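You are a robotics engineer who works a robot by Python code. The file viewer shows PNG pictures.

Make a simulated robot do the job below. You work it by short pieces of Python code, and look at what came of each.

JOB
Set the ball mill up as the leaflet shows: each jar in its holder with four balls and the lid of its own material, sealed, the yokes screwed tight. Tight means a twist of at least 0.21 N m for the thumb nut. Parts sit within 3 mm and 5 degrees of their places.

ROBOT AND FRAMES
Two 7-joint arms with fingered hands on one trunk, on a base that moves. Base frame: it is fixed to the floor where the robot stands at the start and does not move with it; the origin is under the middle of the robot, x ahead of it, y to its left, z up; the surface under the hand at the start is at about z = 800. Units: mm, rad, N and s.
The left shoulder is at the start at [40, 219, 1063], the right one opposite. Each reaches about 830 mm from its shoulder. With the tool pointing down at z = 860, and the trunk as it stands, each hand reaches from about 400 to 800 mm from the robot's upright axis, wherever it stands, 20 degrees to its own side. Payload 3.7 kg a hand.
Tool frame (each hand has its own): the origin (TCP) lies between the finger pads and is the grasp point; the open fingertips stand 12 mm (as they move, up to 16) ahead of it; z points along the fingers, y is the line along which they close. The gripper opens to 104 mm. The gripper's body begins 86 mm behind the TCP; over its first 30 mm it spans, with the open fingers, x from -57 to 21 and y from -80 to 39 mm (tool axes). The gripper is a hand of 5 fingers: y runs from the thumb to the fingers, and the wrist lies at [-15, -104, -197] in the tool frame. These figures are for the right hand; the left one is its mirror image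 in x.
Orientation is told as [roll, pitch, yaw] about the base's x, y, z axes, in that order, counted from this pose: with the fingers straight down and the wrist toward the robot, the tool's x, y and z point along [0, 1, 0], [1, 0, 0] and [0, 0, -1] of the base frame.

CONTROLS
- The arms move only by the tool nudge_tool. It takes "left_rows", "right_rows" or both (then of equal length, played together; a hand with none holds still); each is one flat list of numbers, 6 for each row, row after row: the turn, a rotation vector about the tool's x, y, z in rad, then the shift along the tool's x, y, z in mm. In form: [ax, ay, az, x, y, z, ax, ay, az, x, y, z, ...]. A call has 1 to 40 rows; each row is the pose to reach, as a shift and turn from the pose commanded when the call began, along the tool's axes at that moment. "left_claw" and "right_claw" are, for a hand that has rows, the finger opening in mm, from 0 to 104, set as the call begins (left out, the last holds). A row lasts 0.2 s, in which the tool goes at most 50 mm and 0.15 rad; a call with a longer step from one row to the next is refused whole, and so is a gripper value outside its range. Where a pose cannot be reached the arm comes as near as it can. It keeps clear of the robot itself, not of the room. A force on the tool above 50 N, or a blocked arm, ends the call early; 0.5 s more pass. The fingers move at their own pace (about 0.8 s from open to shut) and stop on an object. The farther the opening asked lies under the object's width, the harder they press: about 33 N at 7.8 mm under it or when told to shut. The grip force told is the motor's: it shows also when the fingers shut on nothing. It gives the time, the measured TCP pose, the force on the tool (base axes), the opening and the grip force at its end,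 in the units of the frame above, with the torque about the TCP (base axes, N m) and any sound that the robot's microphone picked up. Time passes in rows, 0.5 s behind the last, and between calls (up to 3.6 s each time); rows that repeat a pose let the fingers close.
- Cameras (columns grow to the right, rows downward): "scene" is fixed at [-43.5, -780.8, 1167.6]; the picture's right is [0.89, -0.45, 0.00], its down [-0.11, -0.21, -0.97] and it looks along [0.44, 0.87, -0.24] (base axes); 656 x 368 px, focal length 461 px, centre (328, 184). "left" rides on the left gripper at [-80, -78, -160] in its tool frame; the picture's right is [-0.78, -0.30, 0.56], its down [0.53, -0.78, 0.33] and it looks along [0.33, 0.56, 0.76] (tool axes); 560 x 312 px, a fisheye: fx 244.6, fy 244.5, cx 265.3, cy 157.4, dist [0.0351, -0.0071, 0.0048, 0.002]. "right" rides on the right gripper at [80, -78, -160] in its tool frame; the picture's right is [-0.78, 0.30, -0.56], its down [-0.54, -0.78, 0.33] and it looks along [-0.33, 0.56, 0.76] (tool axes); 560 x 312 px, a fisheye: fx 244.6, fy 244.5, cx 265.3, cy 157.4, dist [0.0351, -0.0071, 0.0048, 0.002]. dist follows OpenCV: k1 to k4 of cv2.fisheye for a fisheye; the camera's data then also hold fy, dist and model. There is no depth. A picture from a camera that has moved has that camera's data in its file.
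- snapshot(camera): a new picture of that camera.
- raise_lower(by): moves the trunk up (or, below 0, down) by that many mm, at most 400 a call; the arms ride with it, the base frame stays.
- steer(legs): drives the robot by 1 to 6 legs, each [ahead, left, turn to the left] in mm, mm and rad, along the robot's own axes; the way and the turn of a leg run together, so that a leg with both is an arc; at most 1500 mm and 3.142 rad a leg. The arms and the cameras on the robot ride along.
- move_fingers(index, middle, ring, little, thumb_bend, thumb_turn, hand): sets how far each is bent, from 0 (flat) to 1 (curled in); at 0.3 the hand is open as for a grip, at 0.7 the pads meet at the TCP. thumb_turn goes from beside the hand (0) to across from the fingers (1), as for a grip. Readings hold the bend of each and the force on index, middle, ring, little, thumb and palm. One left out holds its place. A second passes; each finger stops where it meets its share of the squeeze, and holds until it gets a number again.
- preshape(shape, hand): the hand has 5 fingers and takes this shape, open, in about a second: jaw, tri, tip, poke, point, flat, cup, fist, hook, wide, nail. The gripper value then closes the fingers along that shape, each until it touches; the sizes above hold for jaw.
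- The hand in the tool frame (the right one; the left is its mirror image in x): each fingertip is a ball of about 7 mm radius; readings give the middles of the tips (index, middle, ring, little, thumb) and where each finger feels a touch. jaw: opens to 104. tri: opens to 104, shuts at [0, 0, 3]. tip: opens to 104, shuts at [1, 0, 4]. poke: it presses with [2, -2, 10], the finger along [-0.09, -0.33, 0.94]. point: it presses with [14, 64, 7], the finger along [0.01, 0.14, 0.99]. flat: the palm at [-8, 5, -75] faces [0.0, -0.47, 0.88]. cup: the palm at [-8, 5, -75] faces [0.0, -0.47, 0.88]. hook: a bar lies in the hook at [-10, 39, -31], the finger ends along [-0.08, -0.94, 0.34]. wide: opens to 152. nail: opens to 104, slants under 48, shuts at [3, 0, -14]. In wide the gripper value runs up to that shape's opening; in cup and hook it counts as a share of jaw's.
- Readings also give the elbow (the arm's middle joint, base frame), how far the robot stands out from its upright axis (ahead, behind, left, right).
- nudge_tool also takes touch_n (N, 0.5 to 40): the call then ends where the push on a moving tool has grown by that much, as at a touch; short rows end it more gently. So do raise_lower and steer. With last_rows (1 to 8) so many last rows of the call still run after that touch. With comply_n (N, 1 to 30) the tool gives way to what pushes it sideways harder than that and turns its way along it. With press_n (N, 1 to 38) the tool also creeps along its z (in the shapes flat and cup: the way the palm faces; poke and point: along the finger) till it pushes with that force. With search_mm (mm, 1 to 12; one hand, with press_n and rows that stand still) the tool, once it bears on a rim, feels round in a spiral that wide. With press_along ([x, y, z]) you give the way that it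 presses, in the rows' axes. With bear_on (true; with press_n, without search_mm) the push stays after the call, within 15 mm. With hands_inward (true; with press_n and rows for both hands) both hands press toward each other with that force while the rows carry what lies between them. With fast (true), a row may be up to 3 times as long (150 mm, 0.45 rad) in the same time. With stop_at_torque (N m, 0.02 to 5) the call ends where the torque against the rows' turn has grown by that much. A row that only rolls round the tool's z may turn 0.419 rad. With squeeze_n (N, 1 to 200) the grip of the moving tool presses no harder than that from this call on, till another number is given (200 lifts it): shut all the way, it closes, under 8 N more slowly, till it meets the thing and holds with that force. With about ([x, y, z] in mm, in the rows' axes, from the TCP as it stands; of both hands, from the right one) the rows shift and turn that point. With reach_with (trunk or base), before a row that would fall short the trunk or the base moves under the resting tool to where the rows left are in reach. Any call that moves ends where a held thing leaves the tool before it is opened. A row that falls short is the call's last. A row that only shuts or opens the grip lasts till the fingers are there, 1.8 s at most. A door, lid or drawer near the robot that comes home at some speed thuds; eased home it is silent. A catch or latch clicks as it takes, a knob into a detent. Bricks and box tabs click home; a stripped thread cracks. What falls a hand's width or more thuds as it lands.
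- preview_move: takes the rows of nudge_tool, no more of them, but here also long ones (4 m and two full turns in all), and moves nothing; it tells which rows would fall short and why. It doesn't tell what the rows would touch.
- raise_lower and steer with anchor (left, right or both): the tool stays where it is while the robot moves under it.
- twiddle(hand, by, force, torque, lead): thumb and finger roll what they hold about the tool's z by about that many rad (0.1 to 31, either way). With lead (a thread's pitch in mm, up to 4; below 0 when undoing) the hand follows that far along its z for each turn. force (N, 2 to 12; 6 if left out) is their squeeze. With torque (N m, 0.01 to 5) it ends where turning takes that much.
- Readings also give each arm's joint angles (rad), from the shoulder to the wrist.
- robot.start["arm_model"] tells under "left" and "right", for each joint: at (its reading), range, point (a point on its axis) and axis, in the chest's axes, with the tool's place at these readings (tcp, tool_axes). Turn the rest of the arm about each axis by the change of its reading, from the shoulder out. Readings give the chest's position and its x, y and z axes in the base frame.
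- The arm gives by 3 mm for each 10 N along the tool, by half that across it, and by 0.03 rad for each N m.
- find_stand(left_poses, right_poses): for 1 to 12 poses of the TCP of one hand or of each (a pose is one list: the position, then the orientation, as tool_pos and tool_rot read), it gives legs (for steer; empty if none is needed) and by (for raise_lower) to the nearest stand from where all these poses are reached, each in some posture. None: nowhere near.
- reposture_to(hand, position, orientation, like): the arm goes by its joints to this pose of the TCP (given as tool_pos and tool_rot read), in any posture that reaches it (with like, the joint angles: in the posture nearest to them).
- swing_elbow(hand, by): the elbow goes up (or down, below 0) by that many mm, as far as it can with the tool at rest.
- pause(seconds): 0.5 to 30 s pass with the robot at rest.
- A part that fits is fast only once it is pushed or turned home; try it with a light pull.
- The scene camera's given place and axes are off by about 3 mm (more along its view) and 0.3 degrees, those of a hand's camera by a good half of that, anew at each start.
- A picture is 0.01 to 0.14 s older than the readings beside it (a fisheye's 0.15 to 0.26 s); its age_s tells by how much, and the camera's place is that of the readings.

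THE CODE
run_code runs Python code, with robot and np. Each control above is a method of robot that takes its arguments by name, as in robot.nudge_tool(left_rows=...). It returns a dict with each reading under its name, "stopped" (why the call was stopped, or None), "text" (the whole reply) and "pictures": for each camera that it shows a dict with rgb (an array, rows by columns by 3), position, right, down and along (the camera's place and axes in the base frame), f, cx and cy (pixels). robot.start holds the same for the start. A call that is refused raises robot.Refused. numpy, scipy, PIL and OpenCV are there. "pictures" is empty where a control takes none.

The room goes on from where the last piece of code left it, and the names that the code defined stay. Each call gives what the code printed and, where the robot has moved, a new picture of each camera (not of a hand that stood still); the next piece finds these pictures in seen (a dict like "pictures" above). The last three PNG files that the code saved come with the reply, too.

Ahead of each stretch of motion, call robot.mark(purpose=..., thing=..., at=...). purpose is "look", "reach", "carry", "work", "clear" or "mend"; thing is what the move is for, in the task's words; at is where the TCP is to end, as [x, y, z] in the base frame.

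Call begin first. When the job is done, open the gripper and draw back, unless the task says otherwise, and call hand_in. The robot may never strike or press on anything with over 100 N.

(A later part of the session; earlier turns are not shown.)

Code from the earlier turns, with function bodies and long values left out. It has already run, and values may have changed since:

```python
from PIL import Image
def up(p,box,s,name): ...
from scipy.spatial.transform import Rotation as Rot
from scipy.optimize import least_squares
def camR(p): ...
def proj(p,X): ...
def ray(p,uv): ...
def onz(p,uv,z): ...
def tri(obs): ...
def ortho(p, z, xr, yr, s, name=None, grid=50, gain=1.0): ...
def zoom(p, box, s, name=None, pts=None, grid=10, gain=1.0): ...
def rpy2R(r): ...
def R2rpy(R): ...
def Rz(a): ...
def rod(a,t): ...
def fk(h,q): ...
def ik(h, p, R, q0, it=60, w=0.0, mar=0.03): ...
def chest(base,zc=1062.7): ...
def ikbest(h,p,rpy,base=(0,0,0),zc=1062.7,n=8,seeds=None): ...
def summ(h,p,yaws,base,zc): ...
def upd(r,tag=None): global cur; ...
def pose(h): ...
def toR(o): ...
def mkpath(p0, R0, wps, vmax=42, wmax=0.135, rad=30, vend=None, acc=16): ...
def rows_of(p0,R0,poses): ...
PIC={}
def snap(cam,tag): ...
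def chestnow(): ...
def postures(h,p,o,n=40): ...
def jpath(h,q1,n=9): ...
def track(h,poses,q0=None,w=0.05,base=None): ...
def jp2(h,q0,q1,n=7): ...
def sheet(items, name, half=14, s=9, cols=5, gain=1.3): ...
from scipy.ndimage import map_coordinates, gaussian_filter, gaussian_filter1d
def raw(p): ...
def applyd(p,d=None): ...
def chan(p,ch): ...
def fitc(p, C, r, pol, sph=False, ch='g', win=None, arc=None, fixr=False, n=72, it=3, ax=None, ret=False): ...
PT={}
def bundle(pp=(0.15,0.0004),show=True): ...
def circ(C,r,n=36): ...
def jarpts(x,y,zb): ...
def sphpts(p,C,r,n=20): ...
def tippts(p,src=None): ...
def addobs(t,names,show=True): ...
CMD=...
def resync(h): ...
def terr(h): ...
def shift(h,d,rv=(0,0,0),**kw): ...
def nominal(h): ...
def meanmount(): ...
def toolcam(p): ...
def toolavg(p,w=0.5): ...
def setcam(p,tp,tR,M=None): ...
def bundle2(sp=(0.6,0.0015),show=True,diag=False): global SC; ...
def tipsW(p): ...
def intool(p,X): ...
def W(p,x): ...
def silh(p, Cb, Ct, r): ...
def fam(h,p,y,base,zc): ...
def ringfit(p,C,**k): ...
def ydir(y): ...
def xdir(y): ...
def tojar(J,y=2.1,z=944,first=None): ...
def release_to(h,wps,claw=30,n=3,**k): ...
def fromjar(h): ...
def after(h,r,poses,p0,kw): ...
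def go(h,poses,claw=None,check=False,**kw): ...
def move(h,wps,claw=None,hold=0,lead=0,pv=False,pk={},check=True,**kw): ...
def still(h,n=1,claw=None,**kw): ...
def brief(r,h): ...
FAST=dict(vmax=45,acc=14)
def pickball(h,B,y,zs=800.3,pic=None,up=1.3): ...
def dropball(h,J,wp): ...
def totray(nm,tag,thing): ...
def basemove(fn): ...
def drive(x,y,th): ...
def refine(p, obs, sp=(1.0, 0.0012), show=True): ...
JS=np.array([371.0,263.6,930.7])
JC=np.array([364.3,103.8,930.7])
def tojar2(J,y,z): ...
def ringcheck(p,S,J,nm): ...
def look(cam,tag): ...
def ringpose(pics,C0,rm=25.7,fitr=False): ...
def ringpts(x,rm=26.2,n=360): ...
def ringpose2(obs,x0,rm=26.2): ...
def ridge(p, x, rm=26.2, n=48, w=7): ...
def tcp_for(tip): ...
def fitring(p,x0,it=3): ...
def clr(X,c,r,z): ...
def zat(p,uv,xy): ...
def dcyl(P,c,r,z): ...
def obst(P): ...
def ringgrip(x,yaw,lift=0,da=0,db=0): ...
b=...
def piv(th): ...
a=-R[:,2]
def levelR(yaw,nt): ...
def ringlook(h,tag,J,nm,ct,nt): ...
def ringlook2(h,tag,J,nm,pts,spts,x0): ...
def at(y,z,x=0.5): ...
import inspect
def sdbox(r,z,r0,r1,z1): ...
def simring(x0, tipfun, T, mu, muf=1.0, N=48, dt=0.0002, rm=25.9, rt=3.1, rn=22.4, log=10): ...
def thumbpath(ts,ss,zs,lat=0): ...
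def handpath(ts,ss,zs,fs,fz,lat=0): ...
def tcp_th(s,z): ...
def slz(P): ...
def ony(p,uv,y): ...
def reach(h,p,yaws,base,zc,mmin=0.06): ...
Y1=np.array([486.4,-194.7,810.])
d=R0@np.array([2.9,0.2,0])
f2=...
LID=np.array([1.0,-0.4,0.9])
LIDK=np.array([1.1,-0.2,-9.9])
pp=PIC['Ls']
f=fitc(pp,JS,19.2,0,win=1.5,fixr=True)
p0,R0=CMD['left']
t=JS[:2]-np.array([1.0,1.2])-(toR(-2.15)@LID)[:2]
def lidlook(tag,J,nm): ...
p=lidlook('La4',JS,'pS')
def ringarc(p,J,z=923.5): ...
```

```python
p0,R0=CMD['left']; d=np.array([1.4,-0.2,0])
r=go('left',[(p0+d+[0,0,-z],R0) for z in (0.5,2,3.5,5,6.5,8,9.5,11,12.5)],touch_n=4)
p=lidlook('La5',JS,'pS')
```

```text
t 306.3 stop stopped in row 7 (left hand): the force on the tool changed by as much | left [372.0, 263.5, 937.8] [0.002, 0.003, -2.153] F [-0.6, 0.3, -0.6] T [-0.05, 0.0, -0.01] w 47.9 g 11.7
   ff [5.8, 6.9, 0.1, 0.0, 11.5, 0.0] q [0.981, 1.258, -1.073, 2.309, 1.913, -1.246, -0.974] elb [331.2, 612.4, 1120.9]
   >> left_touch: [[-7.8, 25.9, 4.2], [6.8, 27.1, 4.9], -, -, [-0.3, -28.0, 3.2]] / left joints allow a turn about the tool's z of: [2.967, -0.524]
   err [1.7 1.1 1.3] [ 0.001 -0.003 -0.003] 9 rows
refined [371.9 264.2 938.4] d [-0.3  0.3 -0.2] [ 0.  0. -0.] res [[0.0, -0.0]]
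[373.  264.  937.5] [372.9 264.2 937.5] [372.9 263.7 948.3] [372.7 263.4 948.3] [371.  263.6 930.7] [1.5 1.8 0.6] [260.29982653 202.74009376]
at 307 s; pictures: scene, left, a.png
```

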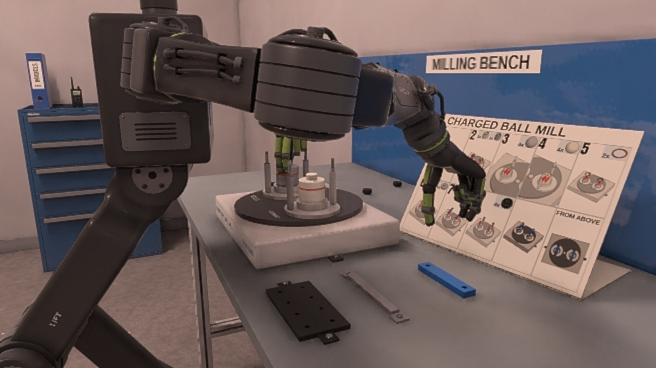

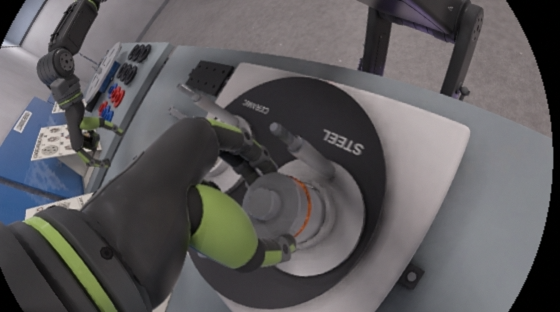

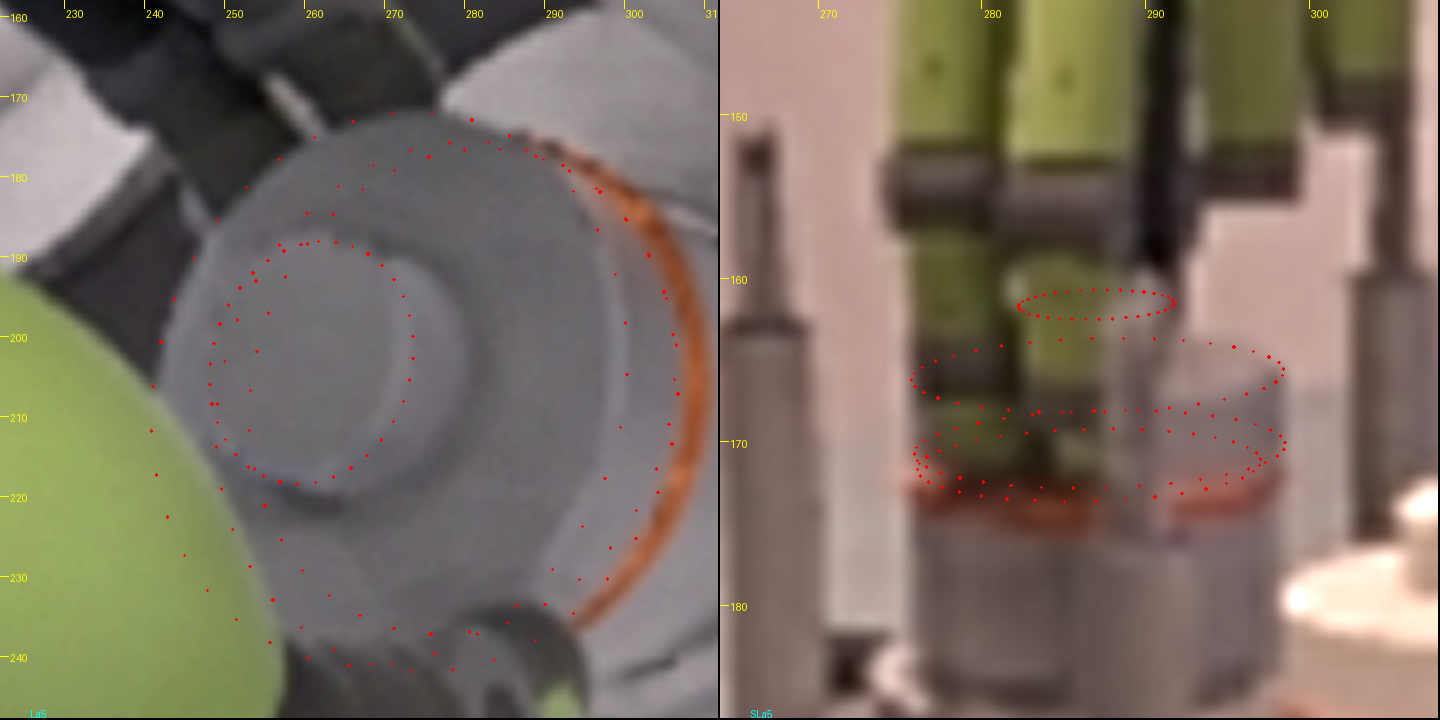

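```python
robot.mark(purpose='work',thing='steel lid',at=[371,264,937.5])
p0,R0=CMD['left']
r=go('left',[(p0+[-0.8,0,0],R0),(p0+[-1.3,0,0],R0),(p0+[-1.3,0,0],R0),(p0+[-1.3,0,0],R0)],press_n=10)
p=lidlook('La6',JS,'pS')
```

```text
t 307.6 stop  | left [370.8, 262.8, 938.1] [0.003, 0.002, -2.153] F [0.6, 0.5, 6.3] T [-0.1, 0.05, 0.01] w 47.6 g 12.3
   ff [5.3, 7.4, 0.1, 0.0, 12.0, 0.0] q [0.974, 1.26, -1.075, 2.311, 1.909, -1.237, -0.977] elb [329.7, 614.9, 1122.9]
   >> left_mean force: [0.57, 0.39, 6.13] / left_touch: [[-7.5, 24.6, 3.8], [7.9, 26.6, 3.9], -, -, [-0.3, -28.7, 3.0]] / left joints allow a turn about the tool's z of: [2.967, -0.524]
   err [1.8 0.4 0.3] [ 0.    -0.004 -0.003] 4 rows
refined [371.1 263.9 937.5] d [-0.   0.8 -0.4] [ 0.0001  0.     -0.    ] res [[0.0, 0.0]]
[372.2 263.7 936.6] [372.7 263.3 936.6] [372.1 263.4 947.4] [372.6 263.  947.4] [371.  263.6 930.7] [ 2.1  1.5 -0.6] [259.86960512 203.43595195]
at 308 s; pictures: scene, a.png
```

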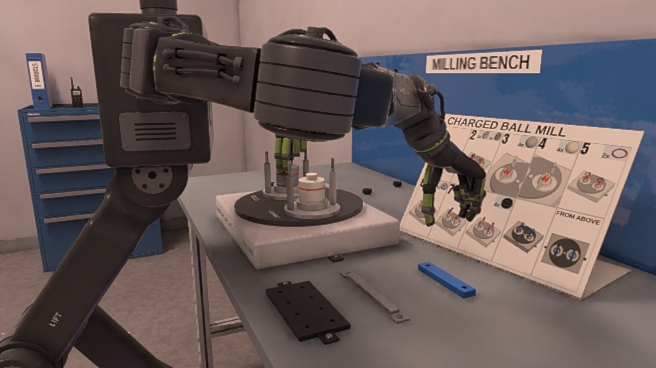

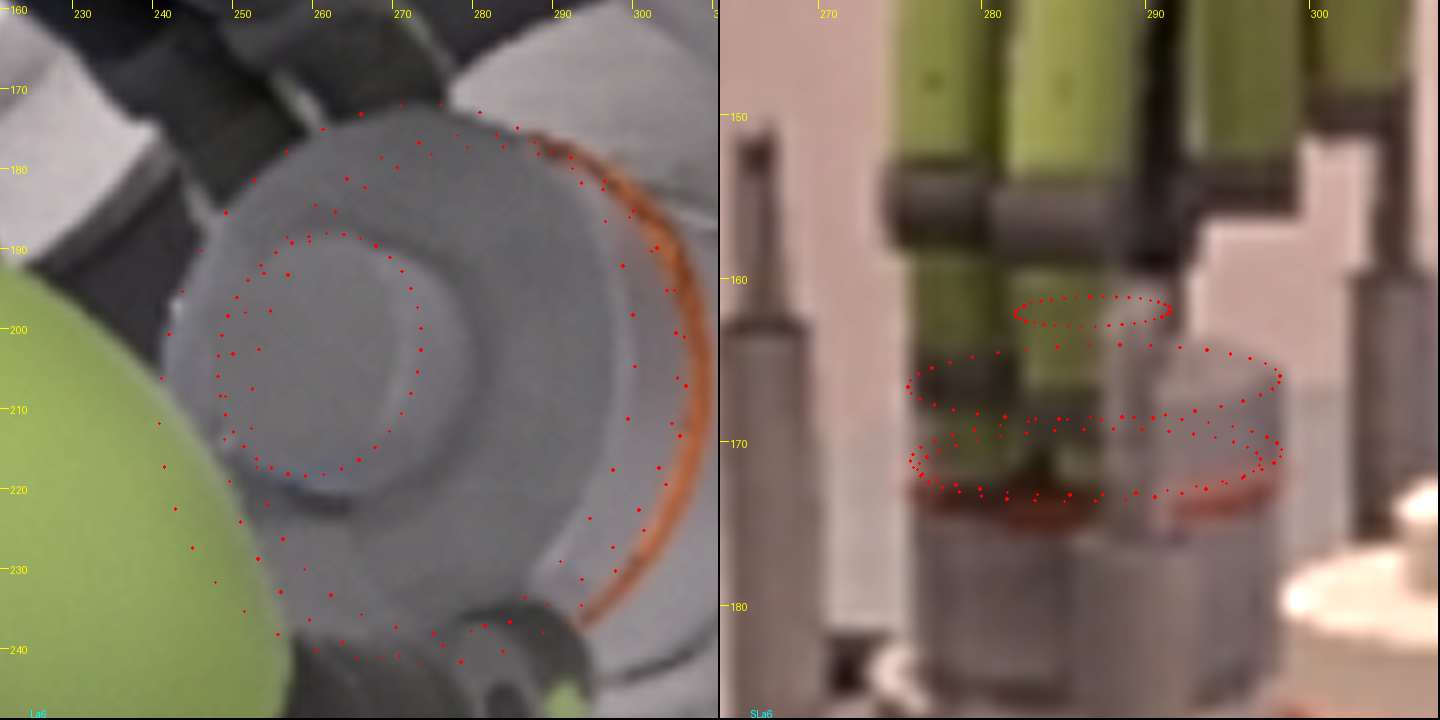

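```python
robot.mark(purpose='clear',thing='steel lid',at=[560,245,1030])
r=still('left',1,claw=66)
p0,R0=CMD['left']
r=move('left',[((p0[0],p0[1],990),R0),((p0[0]+15,p0[1]-2,1022),R0),((560,245,1030),-2.1)],pk=FAST)
p=look('left','Lb1'); S=look('scene','Sb1'); Rg=look('right','Rg2')
Image.fromarray(p['rgb']).resize((1120,624),Image.BICUBIC).save('b.png')
sheet([('Sb1',JS+[0,0,5],'',None,25),('Rg2',Y1,'',np.vstack([circ(np.array([487.9,-144.7,810]),4),circ(np.array([485,-244.8,810]),4)]),60)],'a.png',half=40,s=9)
```

```text
t 310.5 stop  | left [371.4, 263.1, 938.6] [0.002, 0.002, -2.153] F [-0.5, -0.4, 0.4] T [0.01, 0.01, 0.07] w 67.1 g 0.1
   ff [0.1, 0.0, 0.0, 0.1, 0.0, 0.0] q [0.976, 1.262, -1.072, 2.311, 1.913, -1.241, -0.977] elb [328.8, 612.0, 1123.5]
   >> left_mean force: [-0.09, -0.11, 0.29] / left joints allow a turn about the tool's z of: [2.967, -0.524]
   err [2.4 0.7 0.5] [ 0.001 -0.003 -0.003] 1 rows
t 312.8 stop  | left [561.3, 247.7, 1027.0] [0.0, 0.003, -2.103] F [-0.3, 0.2, 0.2] T [-0.02, 0.01, 0.0] w 67.1 g 0.1
   ff [0.0, 0.1, 0.1, 0.0, 0.0, 0.1] q [1.302, 0.862, -1.004, 1.525, 1.983, -1.677, -1.129] elb [422.2, 519.0, 1129.2]
   >> left joints allow a turn about the tool's z of: [1.92, -4.189]
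   err [ 1.3  2.7 -3. ] [ 0.003 -0.002 -0.003] 9 rows
at 313 s; pictures: scene, left, b.png, a.png
```

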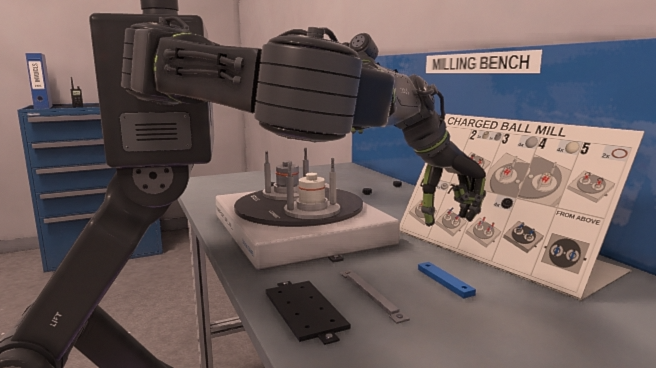

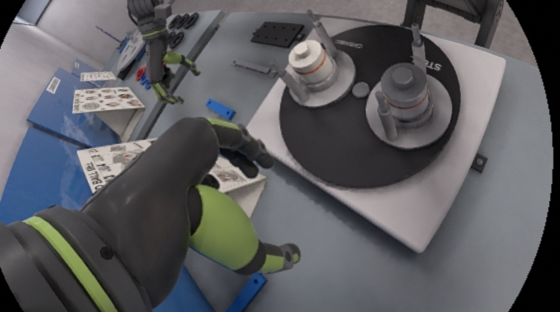

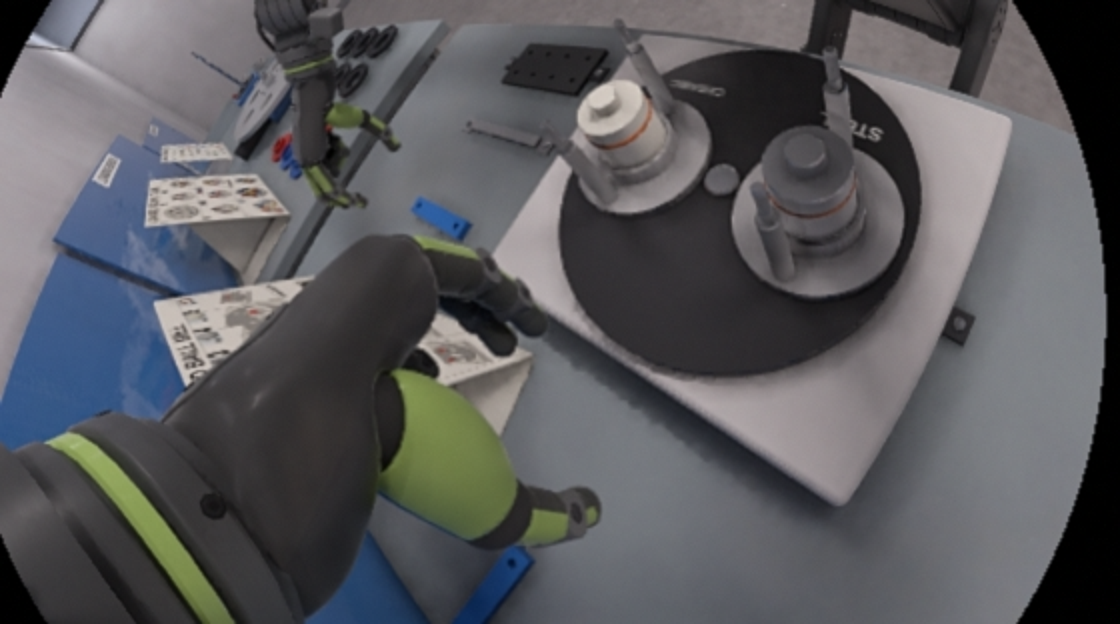

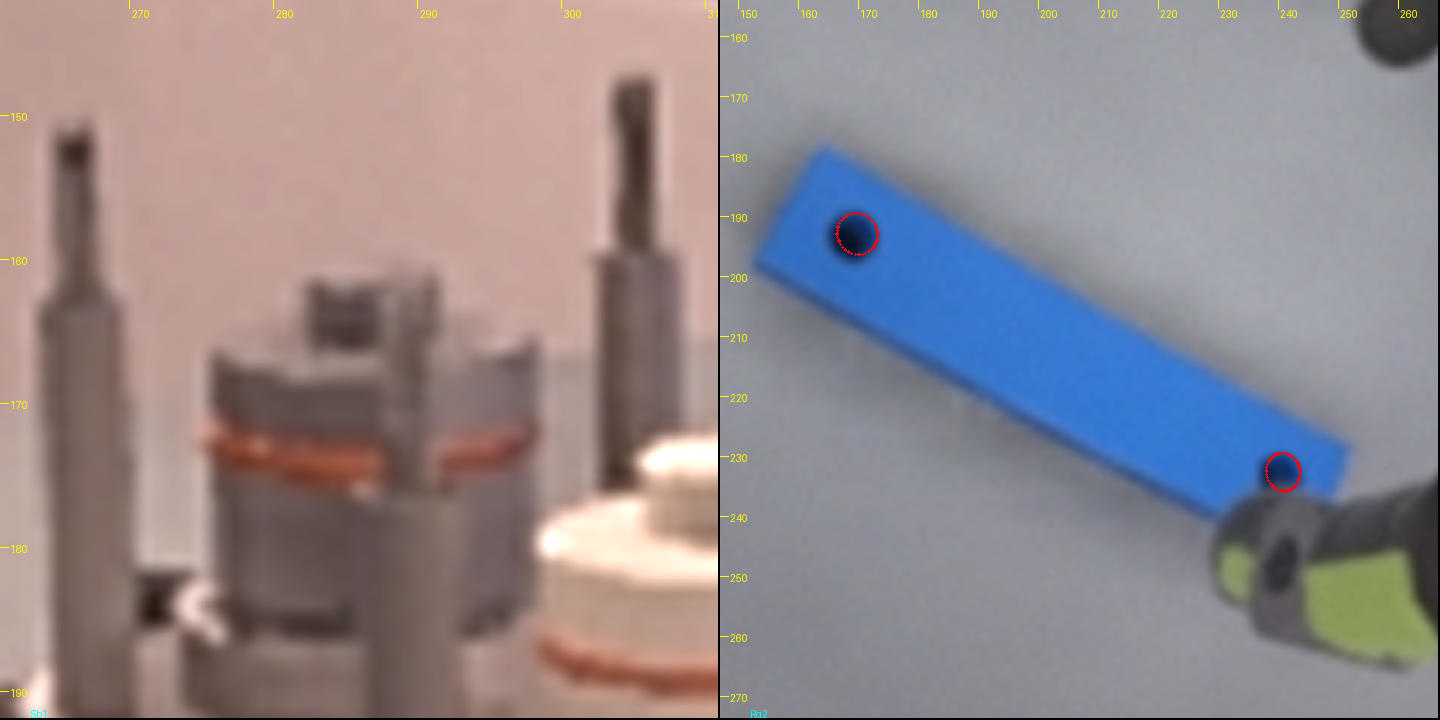

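```python
p=PIC['Lb1']; obs=[]
for nm in ('pS','pC'):
    f=fitc(p,PT[nm],61.5,-1); obs.append((PT[nm],f['uv'],0.15))
refine(p,obs)
ST={'Cn':np.array([314.5,105.5,980.5]),'Cf':np.array([414.5,101.3,980.5]),'Sn':np.array([321.0,265.5,980.5]),'Sf':np.array([421.0,261.4,980.5])}
def studpts(X,r=3.0): return np.vstack([circ(X,r),circ(X-[0,0,30],7)])
items=[]
for k,tags in (('Cn',['Lw','Lx','Rd','Re','Rf','Lb1','La4']),('Cf',['Rd','Rf','Lb1']),('Sn',['Ln','Lo','Lp','Ls','La4','La5','Lx','Rf','Lb1']),('Sf',['Ln','Lo','Lp','Ls','Lb1'])):
    for t in tags:
        uv=proj(PIC[t],ST[k])
        if 5<uv[0]<555 and 5<uv[1]<307: items.append((t,ST[k],k,studpts(ST[k]),15))
sheet(items,'a.png',half=15,s=8,cols=6,gain=1.5)
sheet([('Sb1',ST[k]-[0,0,15],k,studpts(ST[k]),12) for k in ST],'b.png',half=12,s=15,cols=4)
```

```text
refined [ 562.   248.7 1025.9] d [ 0.3 -0.2 -0.9] [ 0.0002 -0.0003  0.0001] res [[-0.0, -0.0], [0.1, 0.0]]
at 313 s; pictures: a.png, b.png
```

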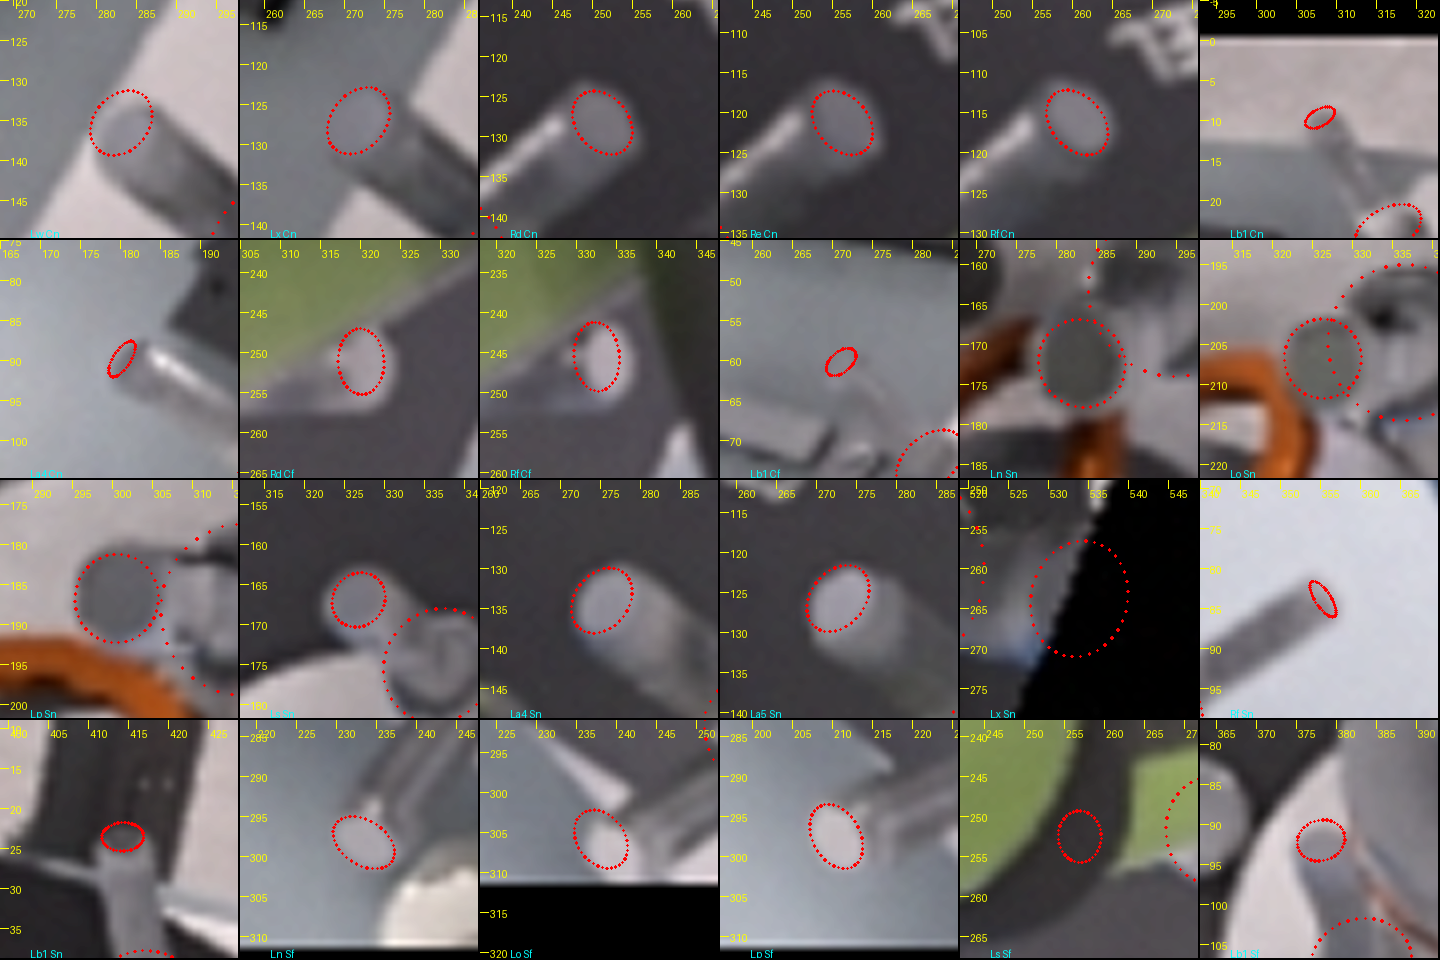

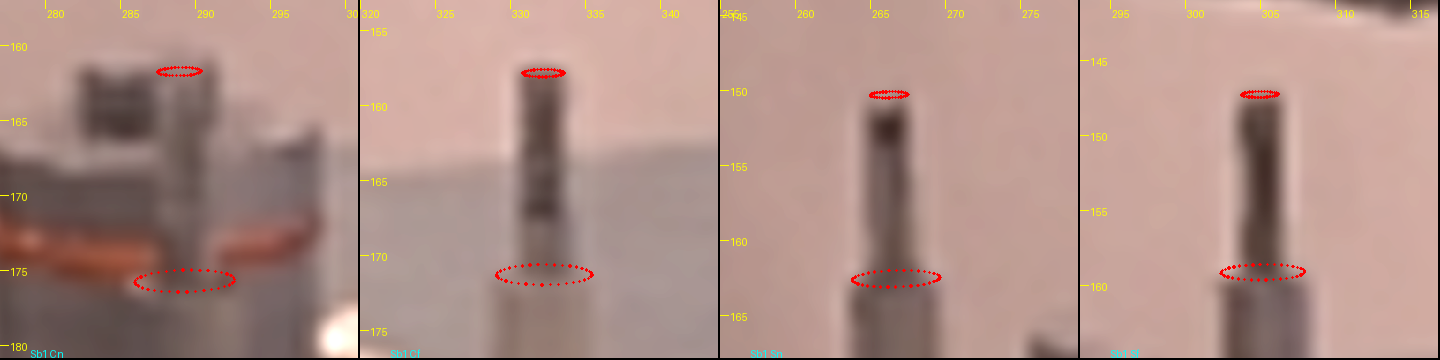

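```python
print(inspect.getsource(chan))
def yokeframe(x):  # x: cx,cy,z(top),yaw of long axis, tilt about long, tilt about short
    x=np.r_[x,np.zeros(6-len(x))]; return x[:3],Rz(x[3])@Rot.from_rotvec([x[4],x[5],0]).as_matrix()
YL,YW,YH,YR=64.,13.,10.,4.5
def yokepts(x,bottom=False):
    c,R=yokeframe(x); t=np.linspace(-1,1,27); s=np.linspace(-1,1,7); an=np.linspace(0,2*np.pi,16,endpoint=False)
    P=[np.c_[t*YL,0*t+k*YW,0*t] for k in (-1,1)]+[np.c_[0*s+k*YL,s*YW,0*s] for k in (-1,1)]+[np.c_[k*50+YR*np.cos(an),YR*np.sin(an),0*an] for k in (-1,1)]
    P=np.vstack(P)
    if bottom: P=np.vstack([P,P[:68]-[0,0,YH]])
    return c+P@R.T
p=PIC['Rg2']
H=[fitc(p,np.array(h),4.3,1,ch='b',win=2.5) for h in ([487.9,-144.7,810.3],[485,-244.8,810.3])]
for f in H: print(f['C'].round(2),round(f['r'],2),round(f['res'],2),f['n'])
a,b=H[0]['C'],H[1]['C']; y1=np.r_[(a+b)/2,np.arctan2(*(a-b)[1::-1])]; print(y1,np.linalg.norm(a-b))
zoom(p,(145,170,265,250),11,'a.png',pts=yokepts(y1,True),gain=1.2)
```

```text
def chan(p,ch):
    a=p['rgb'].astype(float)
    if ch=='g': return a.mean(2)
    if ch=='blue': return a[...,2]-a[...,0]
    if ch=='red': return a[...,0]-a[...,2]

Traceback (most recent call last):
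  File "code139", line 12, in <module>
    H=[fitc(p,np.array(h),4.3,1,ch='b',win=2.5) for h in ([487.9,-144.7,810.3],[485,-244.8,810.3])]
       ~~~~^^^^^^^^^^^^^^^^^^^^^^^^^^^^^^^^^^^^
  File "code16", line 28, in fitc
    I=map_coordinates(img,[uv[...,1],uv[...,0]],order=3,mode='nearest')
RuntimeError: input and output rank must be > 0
at 313 s; pictures: none, as the robot has not moved
```

```python
H=[fitc(p,np.array(h),4.3,1,ch='g',win=2.5) for h in ([487.9,-144.7,810.3],[485,-244.8,810.3])]
for f in H: print(f['C'].round(2),round(f['r'],2),round(f['res'],2),f['n'])
a,b=H[0]['C'],H[1]['C']; y1=np.r_[(a+b)/2,np.arctan2(*(a-b)[1::-1])]; print(y1,np.linalg.norm(a-b))
zoom(p,(145,170,265,250),11,'a.png',pts=yokepts(y1,True),gain=1.2)
```

```text
[ 487.   -144.16  810.3 ] 4.47 0.11 1.0
[ 483.76 -244.07  810.3 ] 4.6 0.12 0.7638888888888888
[ 485.38198222 -194.11268285  810.3           1.53838341] 99.96492918149747
at 313 s; pictures: a.png
```

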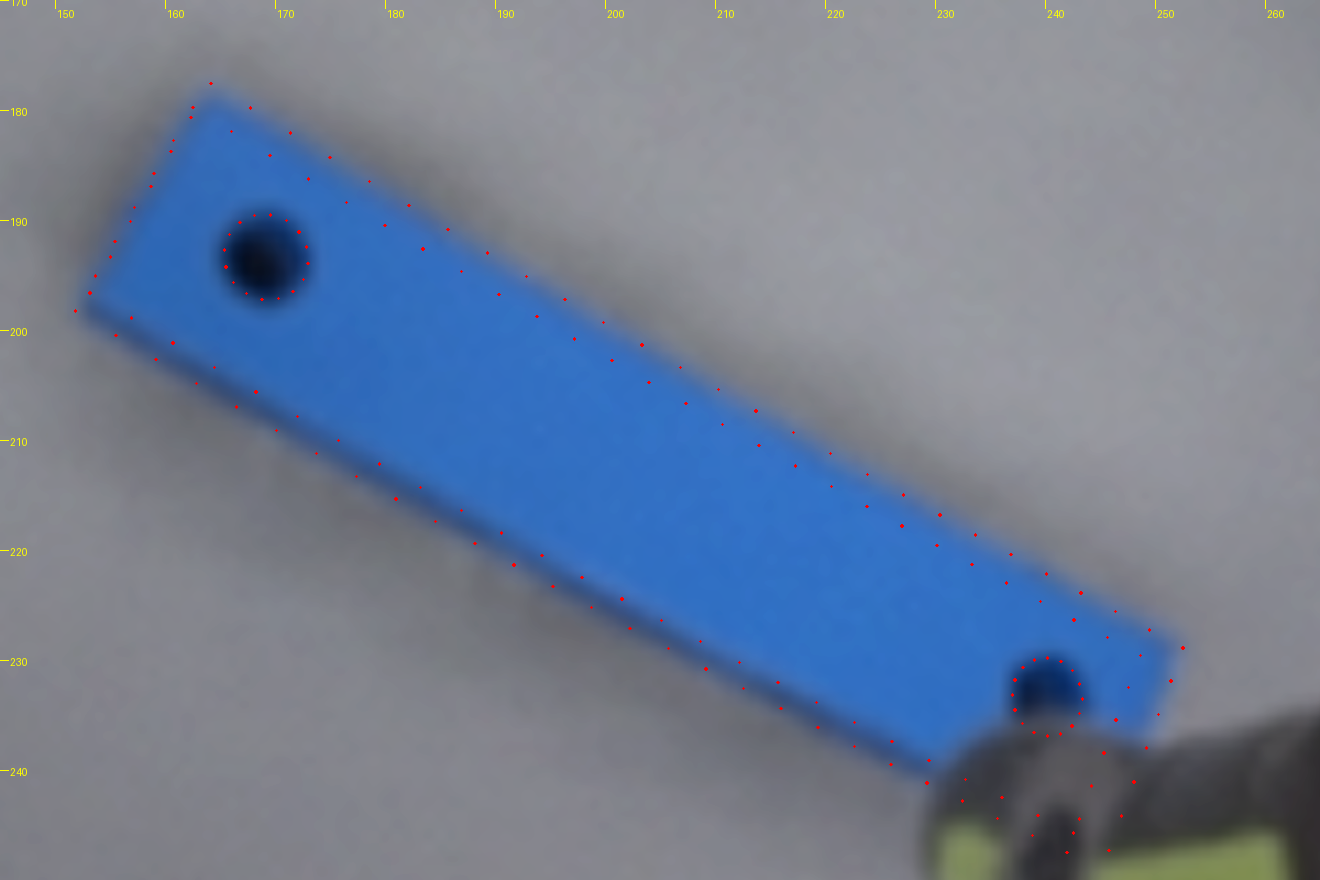

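```python
YL,YW=63.,12.5
robot.mark(purpose='reach',thing='first yoke',at=[485.4,-194.1,812.6])
e=PIC['Rg2']['ep']-CMD['right'][0]; print(e)
q=y1[:2]-e[:2]+np.array([0.4,0])
r=move('right',[(np.r_[q,850],-0.036),(np.r_[q,820],-0.036)],claw=44,pk=dict(vmax=38,acc=12,vend=6))
p=look('right','Rh')
def yokefit(p,x0,free=(0,1,3),segs=((-60,60),),holes=(1,),show=True,prior=None):
    # edges of the blue top face (long sides as silhouettes) and holes
    a=p['rgb'].astype(float); img=gaussian_filter((a[...,2]-a[...,0])/(a[...,2]+a[...,0]+20),0.4); x=np.r_[x0,np.zeros(6-len(x0))].astype(float); 
    for it in range(3):
        c,R=yokeframe(x); cam=R.T@(p['position']-c); O=[]
        for k in (-1,1):
            zz=-YH if k*cam[1]>YW else 0
            for s0,s1 in segs:
                for t in np.arange(s0,s1+0.1,3.):
                    L=np.array([t,k*YW,zz]); s=np.linspace(-4,4,41); uv=proj(p,c+(L+np.outer(s,[0,k,0]))@R.T); I=map_coordinates(img,[uv[:,1],uv[:,0]],order=1,mode='nearest')
                    if I[:5].mean()>0.25 and I[-5:].mean()<0.12 and uv[-1,0]>2 and uv[-1,1]<310:
                        g=map_coordinates(a[...,2]-a[...,0],[uv[:,1],uv[:,0]],order=1); hi=I[:12].mean(); th=(hi+I[-5:].mean())/2; j=np.where(I>th)[0][-1]
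                        if j<40: sj=s[j]+0.2*(I[j]-th)/(I[j]-I[j+1]); O.append((L,np.array([0,1.,0]),ray(p,proj(p,c+R@(L+sj*np.array([0,k,0]))))))
        Hs=[]
        for k in holes:
            f=fitc(p,c+R@[50*k,0,0],4.5,1,win=2.2,fixr=True,ax=R[:,2]); Hs.append((np.array([50.*k,0,0]),ray(p,f['uv'])))
        def res(v):
            xx=x.copy(); xx[list(free)]=v; c,R=yokeframe(xx); cam=R.T@(p['position']-c); out=[]
            for L,n,d in O: d=R.T@d; out.append((cam+d*(L[2]-cam[2])/d[2]-L)@n)
            for L,d in Hs: d=R.T@d; out+=list(4*(cam+d*(L[2]-cam[2])/d[2]-L)[:2])
            return np.array(out)
        s=least_squares(res,x[list(free)],loss='soft_l1',f_scale=0.3); x[list(free)]=s.x
    if show: print('yoke',x.round(3),'n',len(O),'res',np.abs(s.fun).mean().round(2),s.fun[len(O):].round(1)/4,'sides',[np.mean([r_ for r_,o in zip(s.fun,O) if o[0][1]*k>0]).round(2) for k in (-1,1)])
    return x
x=yokefit(p,y1); print(intool(p,x[:3]).round(1),x[3]-np.pi/2,R2rpy(p['eR']))
zoom(p,(170,140,290,240),9,'a.png',pts=yokepts(x,True),gain=1.2)
```

```text
[-1.60005774 -1.77585869 -2.3288978 ]
t 314.6 stop  | right [485.9, -194.5, 816.7] [0.002, 0.006, -0.032] F [-0.4, -0.3, -0.3] T [0.02, 0.02, 0.02] w 43.7 g 0.0
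   ff [0.0, 0.0, 0.0, 0.1, 0.0, 0.0] q [1.189, 1.014, -1.63, 1.888, 0.696, -0.838, 0.993] elb [151.5, -364.8, 1109.2]
   >> right joints allow a turn about the tool's z of: [2.443, -0.349]
   err [-1.5 -2.2 -3.3] [0.002 0.006 0.004] 7 rows
yoke [ 485.43  -194.744  810.3      1.543    0.       0.   ] n 56 res 0.32 [-0.  -0.1] sides [-0.2, 0.39]
[ 0.4 -0.6  7.5] -0.027759014558020212 [ 0.0015891   0.006113   -0.03171309]
at 315 s; pictures: scene, right, a.png
```

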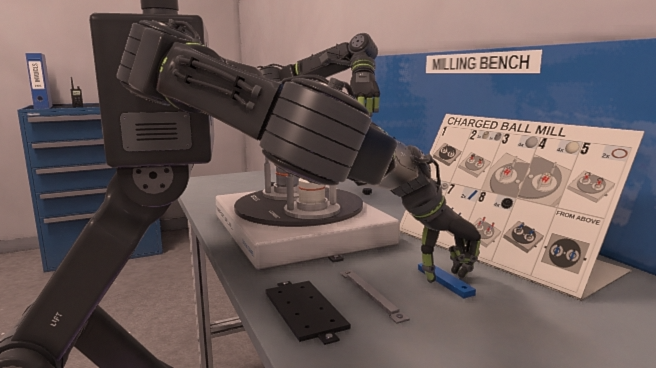

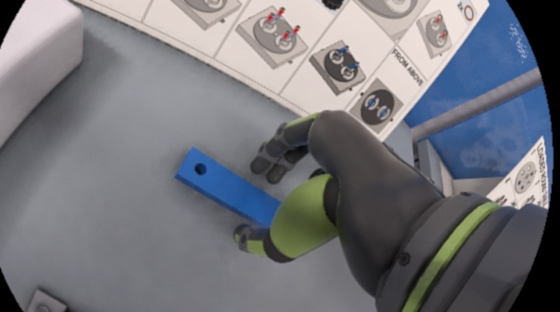

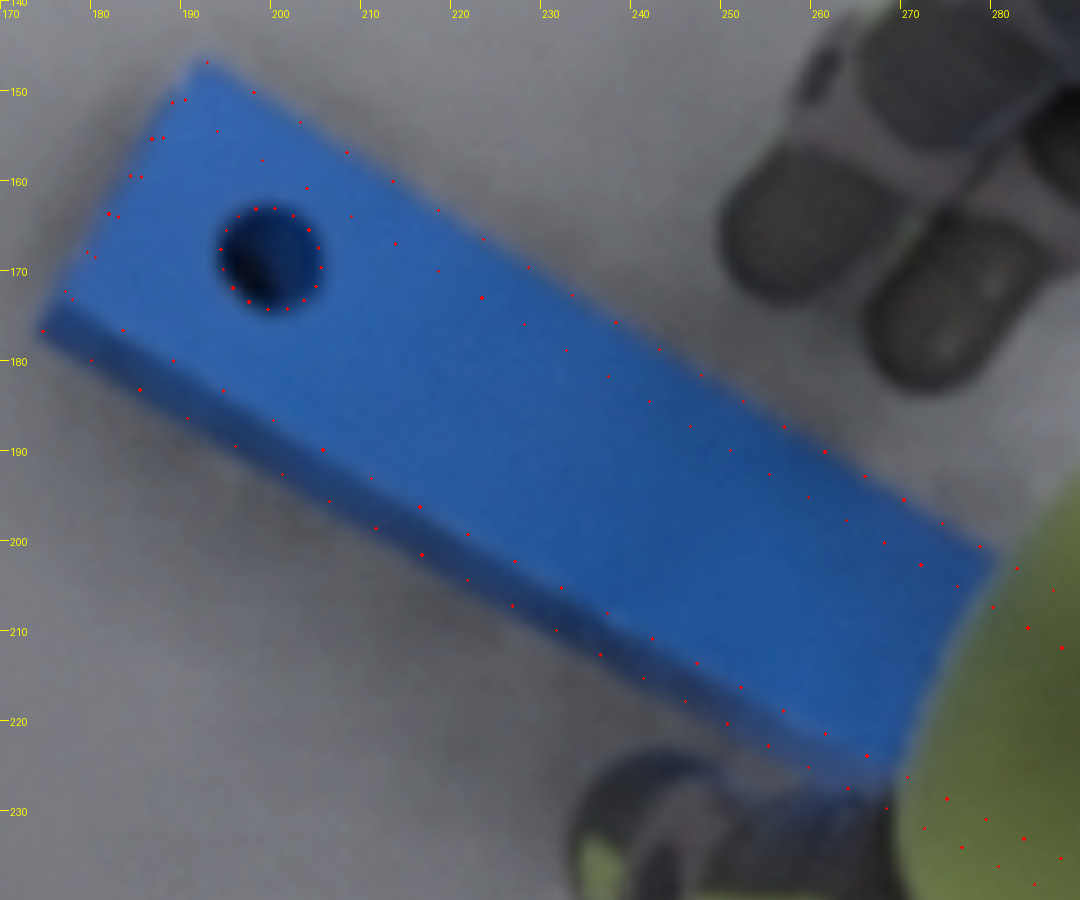

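```python
YW=12.7
p0,R0=CMD['right']
r=go('right',[(p0+[0,0.3,-z],R0) for z in (2.5,4,5,6,7,8)],touch_n=1.5)
r=still('right',2,claw=10,squeeze_n=10)
p=look('right','Ri'); x=yokefit(p,x); print(intool(p,x[:3]).round(1),x[3]-np.pi/2,R2rpy(p['eR']),p['ep'])
zoom(p,(170,130,290,240),9,'a.png',pts=yokepts(x,True),gain=1.2)
```

```text
t 316.4 stop stopped in row 6 (right hand): the force on the tool changed by as muc | right [486.0, -194.1, 811.4] [0.002, 0.006, -0.032] F [0.8, -0.8, 0.9] T [-0.02, 0.03, -0.02] w 44.2 g 0.1
   ff [0.0, 0.5, 0.1, 0.0, 0.0, 0.1] q [1.173, 1.009, -1.628, 1.881, 0.679, -0.833, 1.002] elb [151.5, -364.0, 1104.1]
   >> right_touch: [-, [-13.0, 26.8, 12.5], -, -, -] / right joints allow a turn about the tool's z of: [2.443, -0.349]
   err [-1.4 -2.1 -0.6] [0.002 0.006 0.004] 6 rows
t 317.5 stop  | right [486.2, -194.2, 811.4] [0.002, 0.006, -0.032] F [-0.4, 0.2, 1.0] T [0.03, -0.03, 0.02] w 22.6 g 9.9
   ff [5.1, 4.2, 0.1, 0.0, 7.9, 0.0] q [1.173, 1.009, -1.628, 1.881, 0.679, -0.833, 1.002] elb [151.5, -364.0, 1104.1]
   >> right_mean force: [0.13, 0.12, 1.16] / right_touch: [[9.8, 14.0, 5.8], [-7.6, 13.2, 3.9], -, -, [0.3, -13.3, 3.2]] / right joints allow a turn about the tool's z of: [2.443, -0.349]
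   err [-1.2 -2.2 -0.6] [0.002 0.006 0.004] 2 rows
yoke [ 485.84  -194.637  810.3      1.553    0.       0.   ] n 51 res 0.42 [ 0.    -0.275] sides [-0.1, 0.21]
[-1.1 -0.1  1.5] -0.018083365992422662 [ 0.00187858  0.0063291  -0.03123607] [ 486.01662175 -193.56570912  811.8202477 ]
at 317 s; pictures: scene, right, a.png
```

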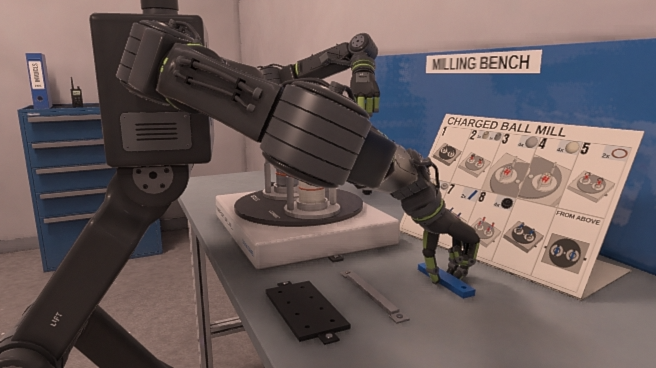

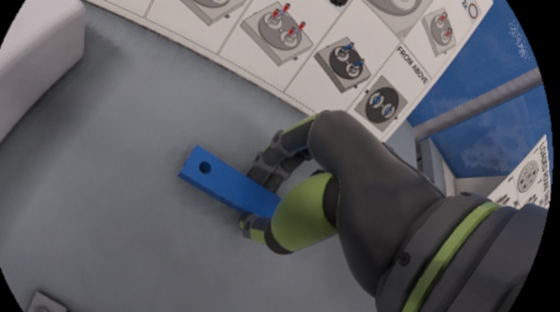

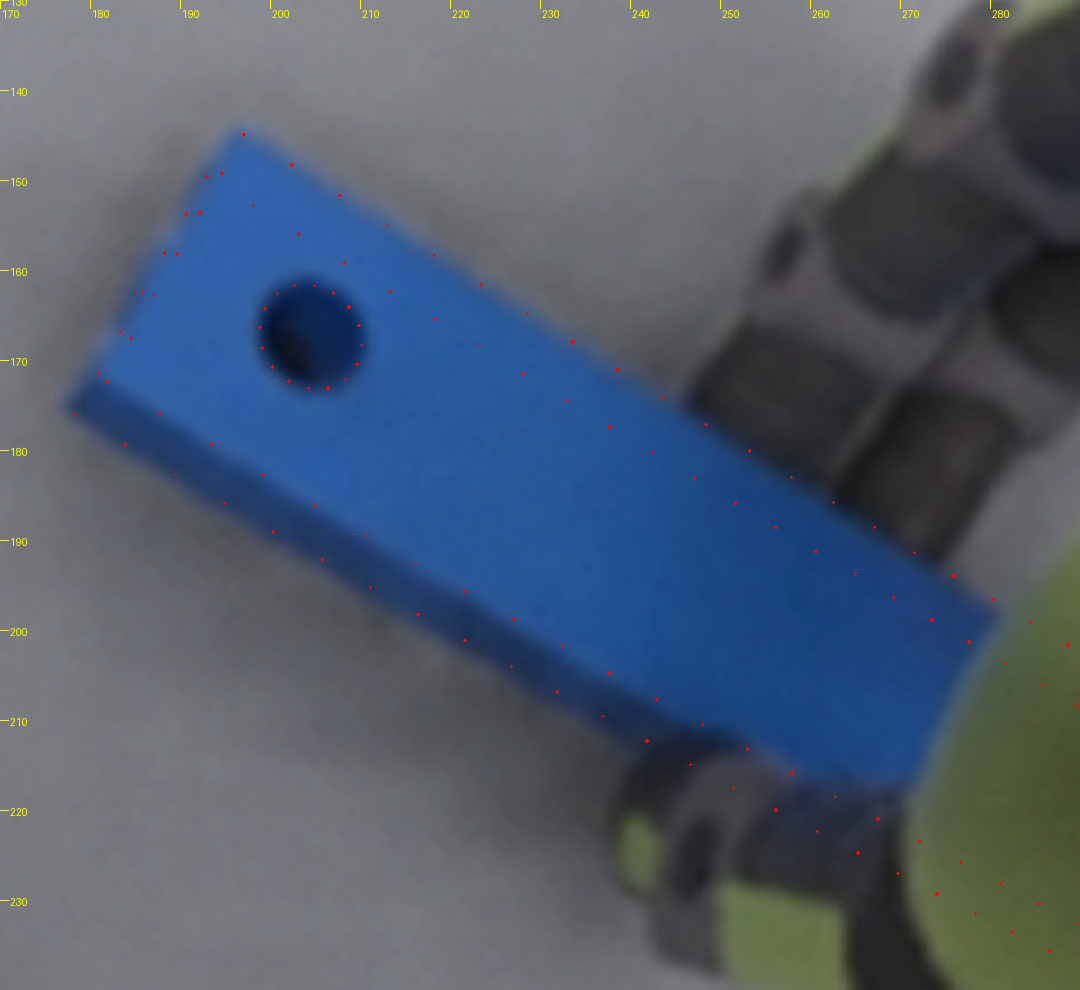

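```python
def yokefit2(p,x0,free=(0,1,3),sides={1:((-28,60),),-1:((-28,60),)},holes=(1,),show=True):
    a=p['rgb'].astype(float); img=gaussian_filter((a[...,2]-a[...,0])/(a[...,2]+a[...,0]+20),0.4); x=np.r_[x0,np.zeros(6-len(x0))].astype(float); lum=gaussian_filter(a.mean(2),0.4); red=gaussian_filter(a[...,0],0.4)
    for it in range(3):
        c,R=yokeframe(x); cam=R.T@(p['position']-c); O=[]
        for k in sides:
            zz=-YH if k*cam[1]>YW else 0
            for s0,s1 in sides[k]:
                for t in np.arange(s0,s1+0.1,2.):
                    L=np.array([t,k*YW,zz]); s=np.linspace(-3,3,31); uv=proj(p,c+(L+np.outer(s,[0,k,0]))@R.T); smp=lambda im:map_coordinates(im,[uv[:,1],uv[:,0]],order=1,mode='nearest'); I=smp(img)
                    if I[:5].mean()>0.25 and I[-3:].mean()<0.15:
                        Lm=smp(lum); dl=Lm[-5:].mean()-Lm[3:8].mean()
                        if abs(dl)>14: V=(Lm-Lm[-5:].mean())/(-dl)
                        else: V=smp(a[...,2]-a[...,0]); V=(V-V[-4:].mean())/(V[2:7].mean()-V[-4:].mean())
                        j=np.where(V>0.5)[0]
                        if len(j) and j[-1]<30: j=j[-1]; sj=s[j]+0.2*(V[j]-0.5)/(V[j]-V[j+1]); O.append((L,np.array([0,1.,0]),ray(p,proj(p,c+R@(L+sj*np.array([0,k,0]))))))
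        Hs=[]
        for k in holes:
            f=fitc(p,c+R@[50*k,0,0],4.6,1,win=2.2,fixr=True,ax=R[:,2]); Hs.append((np.array([50.*k,0,0]),ray(p,f['uv'])))
        def res(v):
            xx=x.copy(); xx[list(free)]=v; c,R=yokeframe(xx); cam=R.T@(p['position']-c); out=[]
            for L,n,d in O: d=R.T@d; out.append((cam+d*(L[2]-cam[2])/d[2]-L)@n)
            for L,d in Hs: d=R.T@d; out+=list(3*(cam+d*(L[2]-cam[2])/d[2]-L)[:2])
            return np.array(out)
        s=least_squares(res,x[list(free)],loss='soft_l1',f_scale=0.2); x[list(free)]=s.x
    if show: print('yoke',x.round(3),'n',len(O),'res',np.abs(s.fun).mean().round(2),(s.fun[len(O):]/3).round(2),'sides',[np.mean([r_ for r_,o in zip(s.fun,O) if o[0][1]*k>0]).round(2) for k in sides])
    return x
SD={1:((18,60),),-1:((-26,60),)}
xh=yokefit2(PIC['Rh'],x,sides={1:((-5,60),),-1:((-26,60),)})
p=PIC['Ri']; x=yokefit2(p,x,sides=SD)
c,R=yokeframe(x); YK=(intool(p,c),p['eR'].T@R); print(YK[0].round(2),x[3]-np.pi/2-R2rpy(p['eR'])[2])
def ytool(c,yaw,YK):
    Rt=Rz(yaw)@YK[1].T; return c-Rt@YK[0],Rt
cC=(ST['Cn']+ST['Cf'])/2; aC=np.arctan2(*(ST['Cn']-ST['Cf'])[1::-1]); print(cC,aC)
tp,tR=ytool(np.r_[cC[:2],996],aC,YK); print(tp,R2rpy(tR)); tp=tp+[2.0,0.5,0]
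robot.mark(purpose='carry',thing='first yoke',at=[364.5,103.4,961])
p0,R0=CMD['right']
r=move('right',[(p0+[0,0,60],R0),((420,-70,990),None),((tp[0]+3,tp[1]-25,1015),tR),(tp+[0,0,10],tR),(tp,tR)],pk=dict(vmax=42,acc=12,vend=7))
p=look('right','Rj'); L=look('left','Lj'); S=look('scene','Sj')
Image.fromarray(p['rgb']).resize((1120,624),Image.BICUBIC).save('b.png')
```

```text
yoke [ 485.353 -194.726  810.3      1.545    0.       0.   ] n 77 res 0.32 [-0.   -0.29] sides [0.48, -0.18]
yoke [ 485.385 -194.603  810.3      1.544    0.       0.   ] n 63 res 0.36 [ 0.   -0.29] sides [0.63, -0.14]
[-1.06 -0.59  1.52] 0.004461669528407451
[364.5 103.4 980.5] 3.099617323484436
[363.47286624 104.04710271 997.5202477 ] [0.00187858 0.0063291  1.52435933]
t 321.8 stop  | right [362.1, 100.2, 1000.1] [0.003, 0.008, 1.528] F [0.1, -0.9, -0.7] T [0.0, 0.01, -0.01] w 20.9 g 10.1
   ff [4.5, 4.8, 0.0, 0.1, 9.1, 0.0] q [1.553, 0.536, -1.484, 2.142, 1.719, -1.018, -0.199] elb [289.2, -283.4, 1177.8]
   >> right_touch: [[9.0, 12.7, 3.9], [-8.7, 11.8, 4.7], -, -, [-0.2, -14.1, 3.0]] / right joints allow a turn about the tool's z of: [2.967, -3.142]
   err [-3.4 -4.3  2.6] [-0.002  0.001  0.004] 19 rows
at 322 s; pictures: scene, right, b.png
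```

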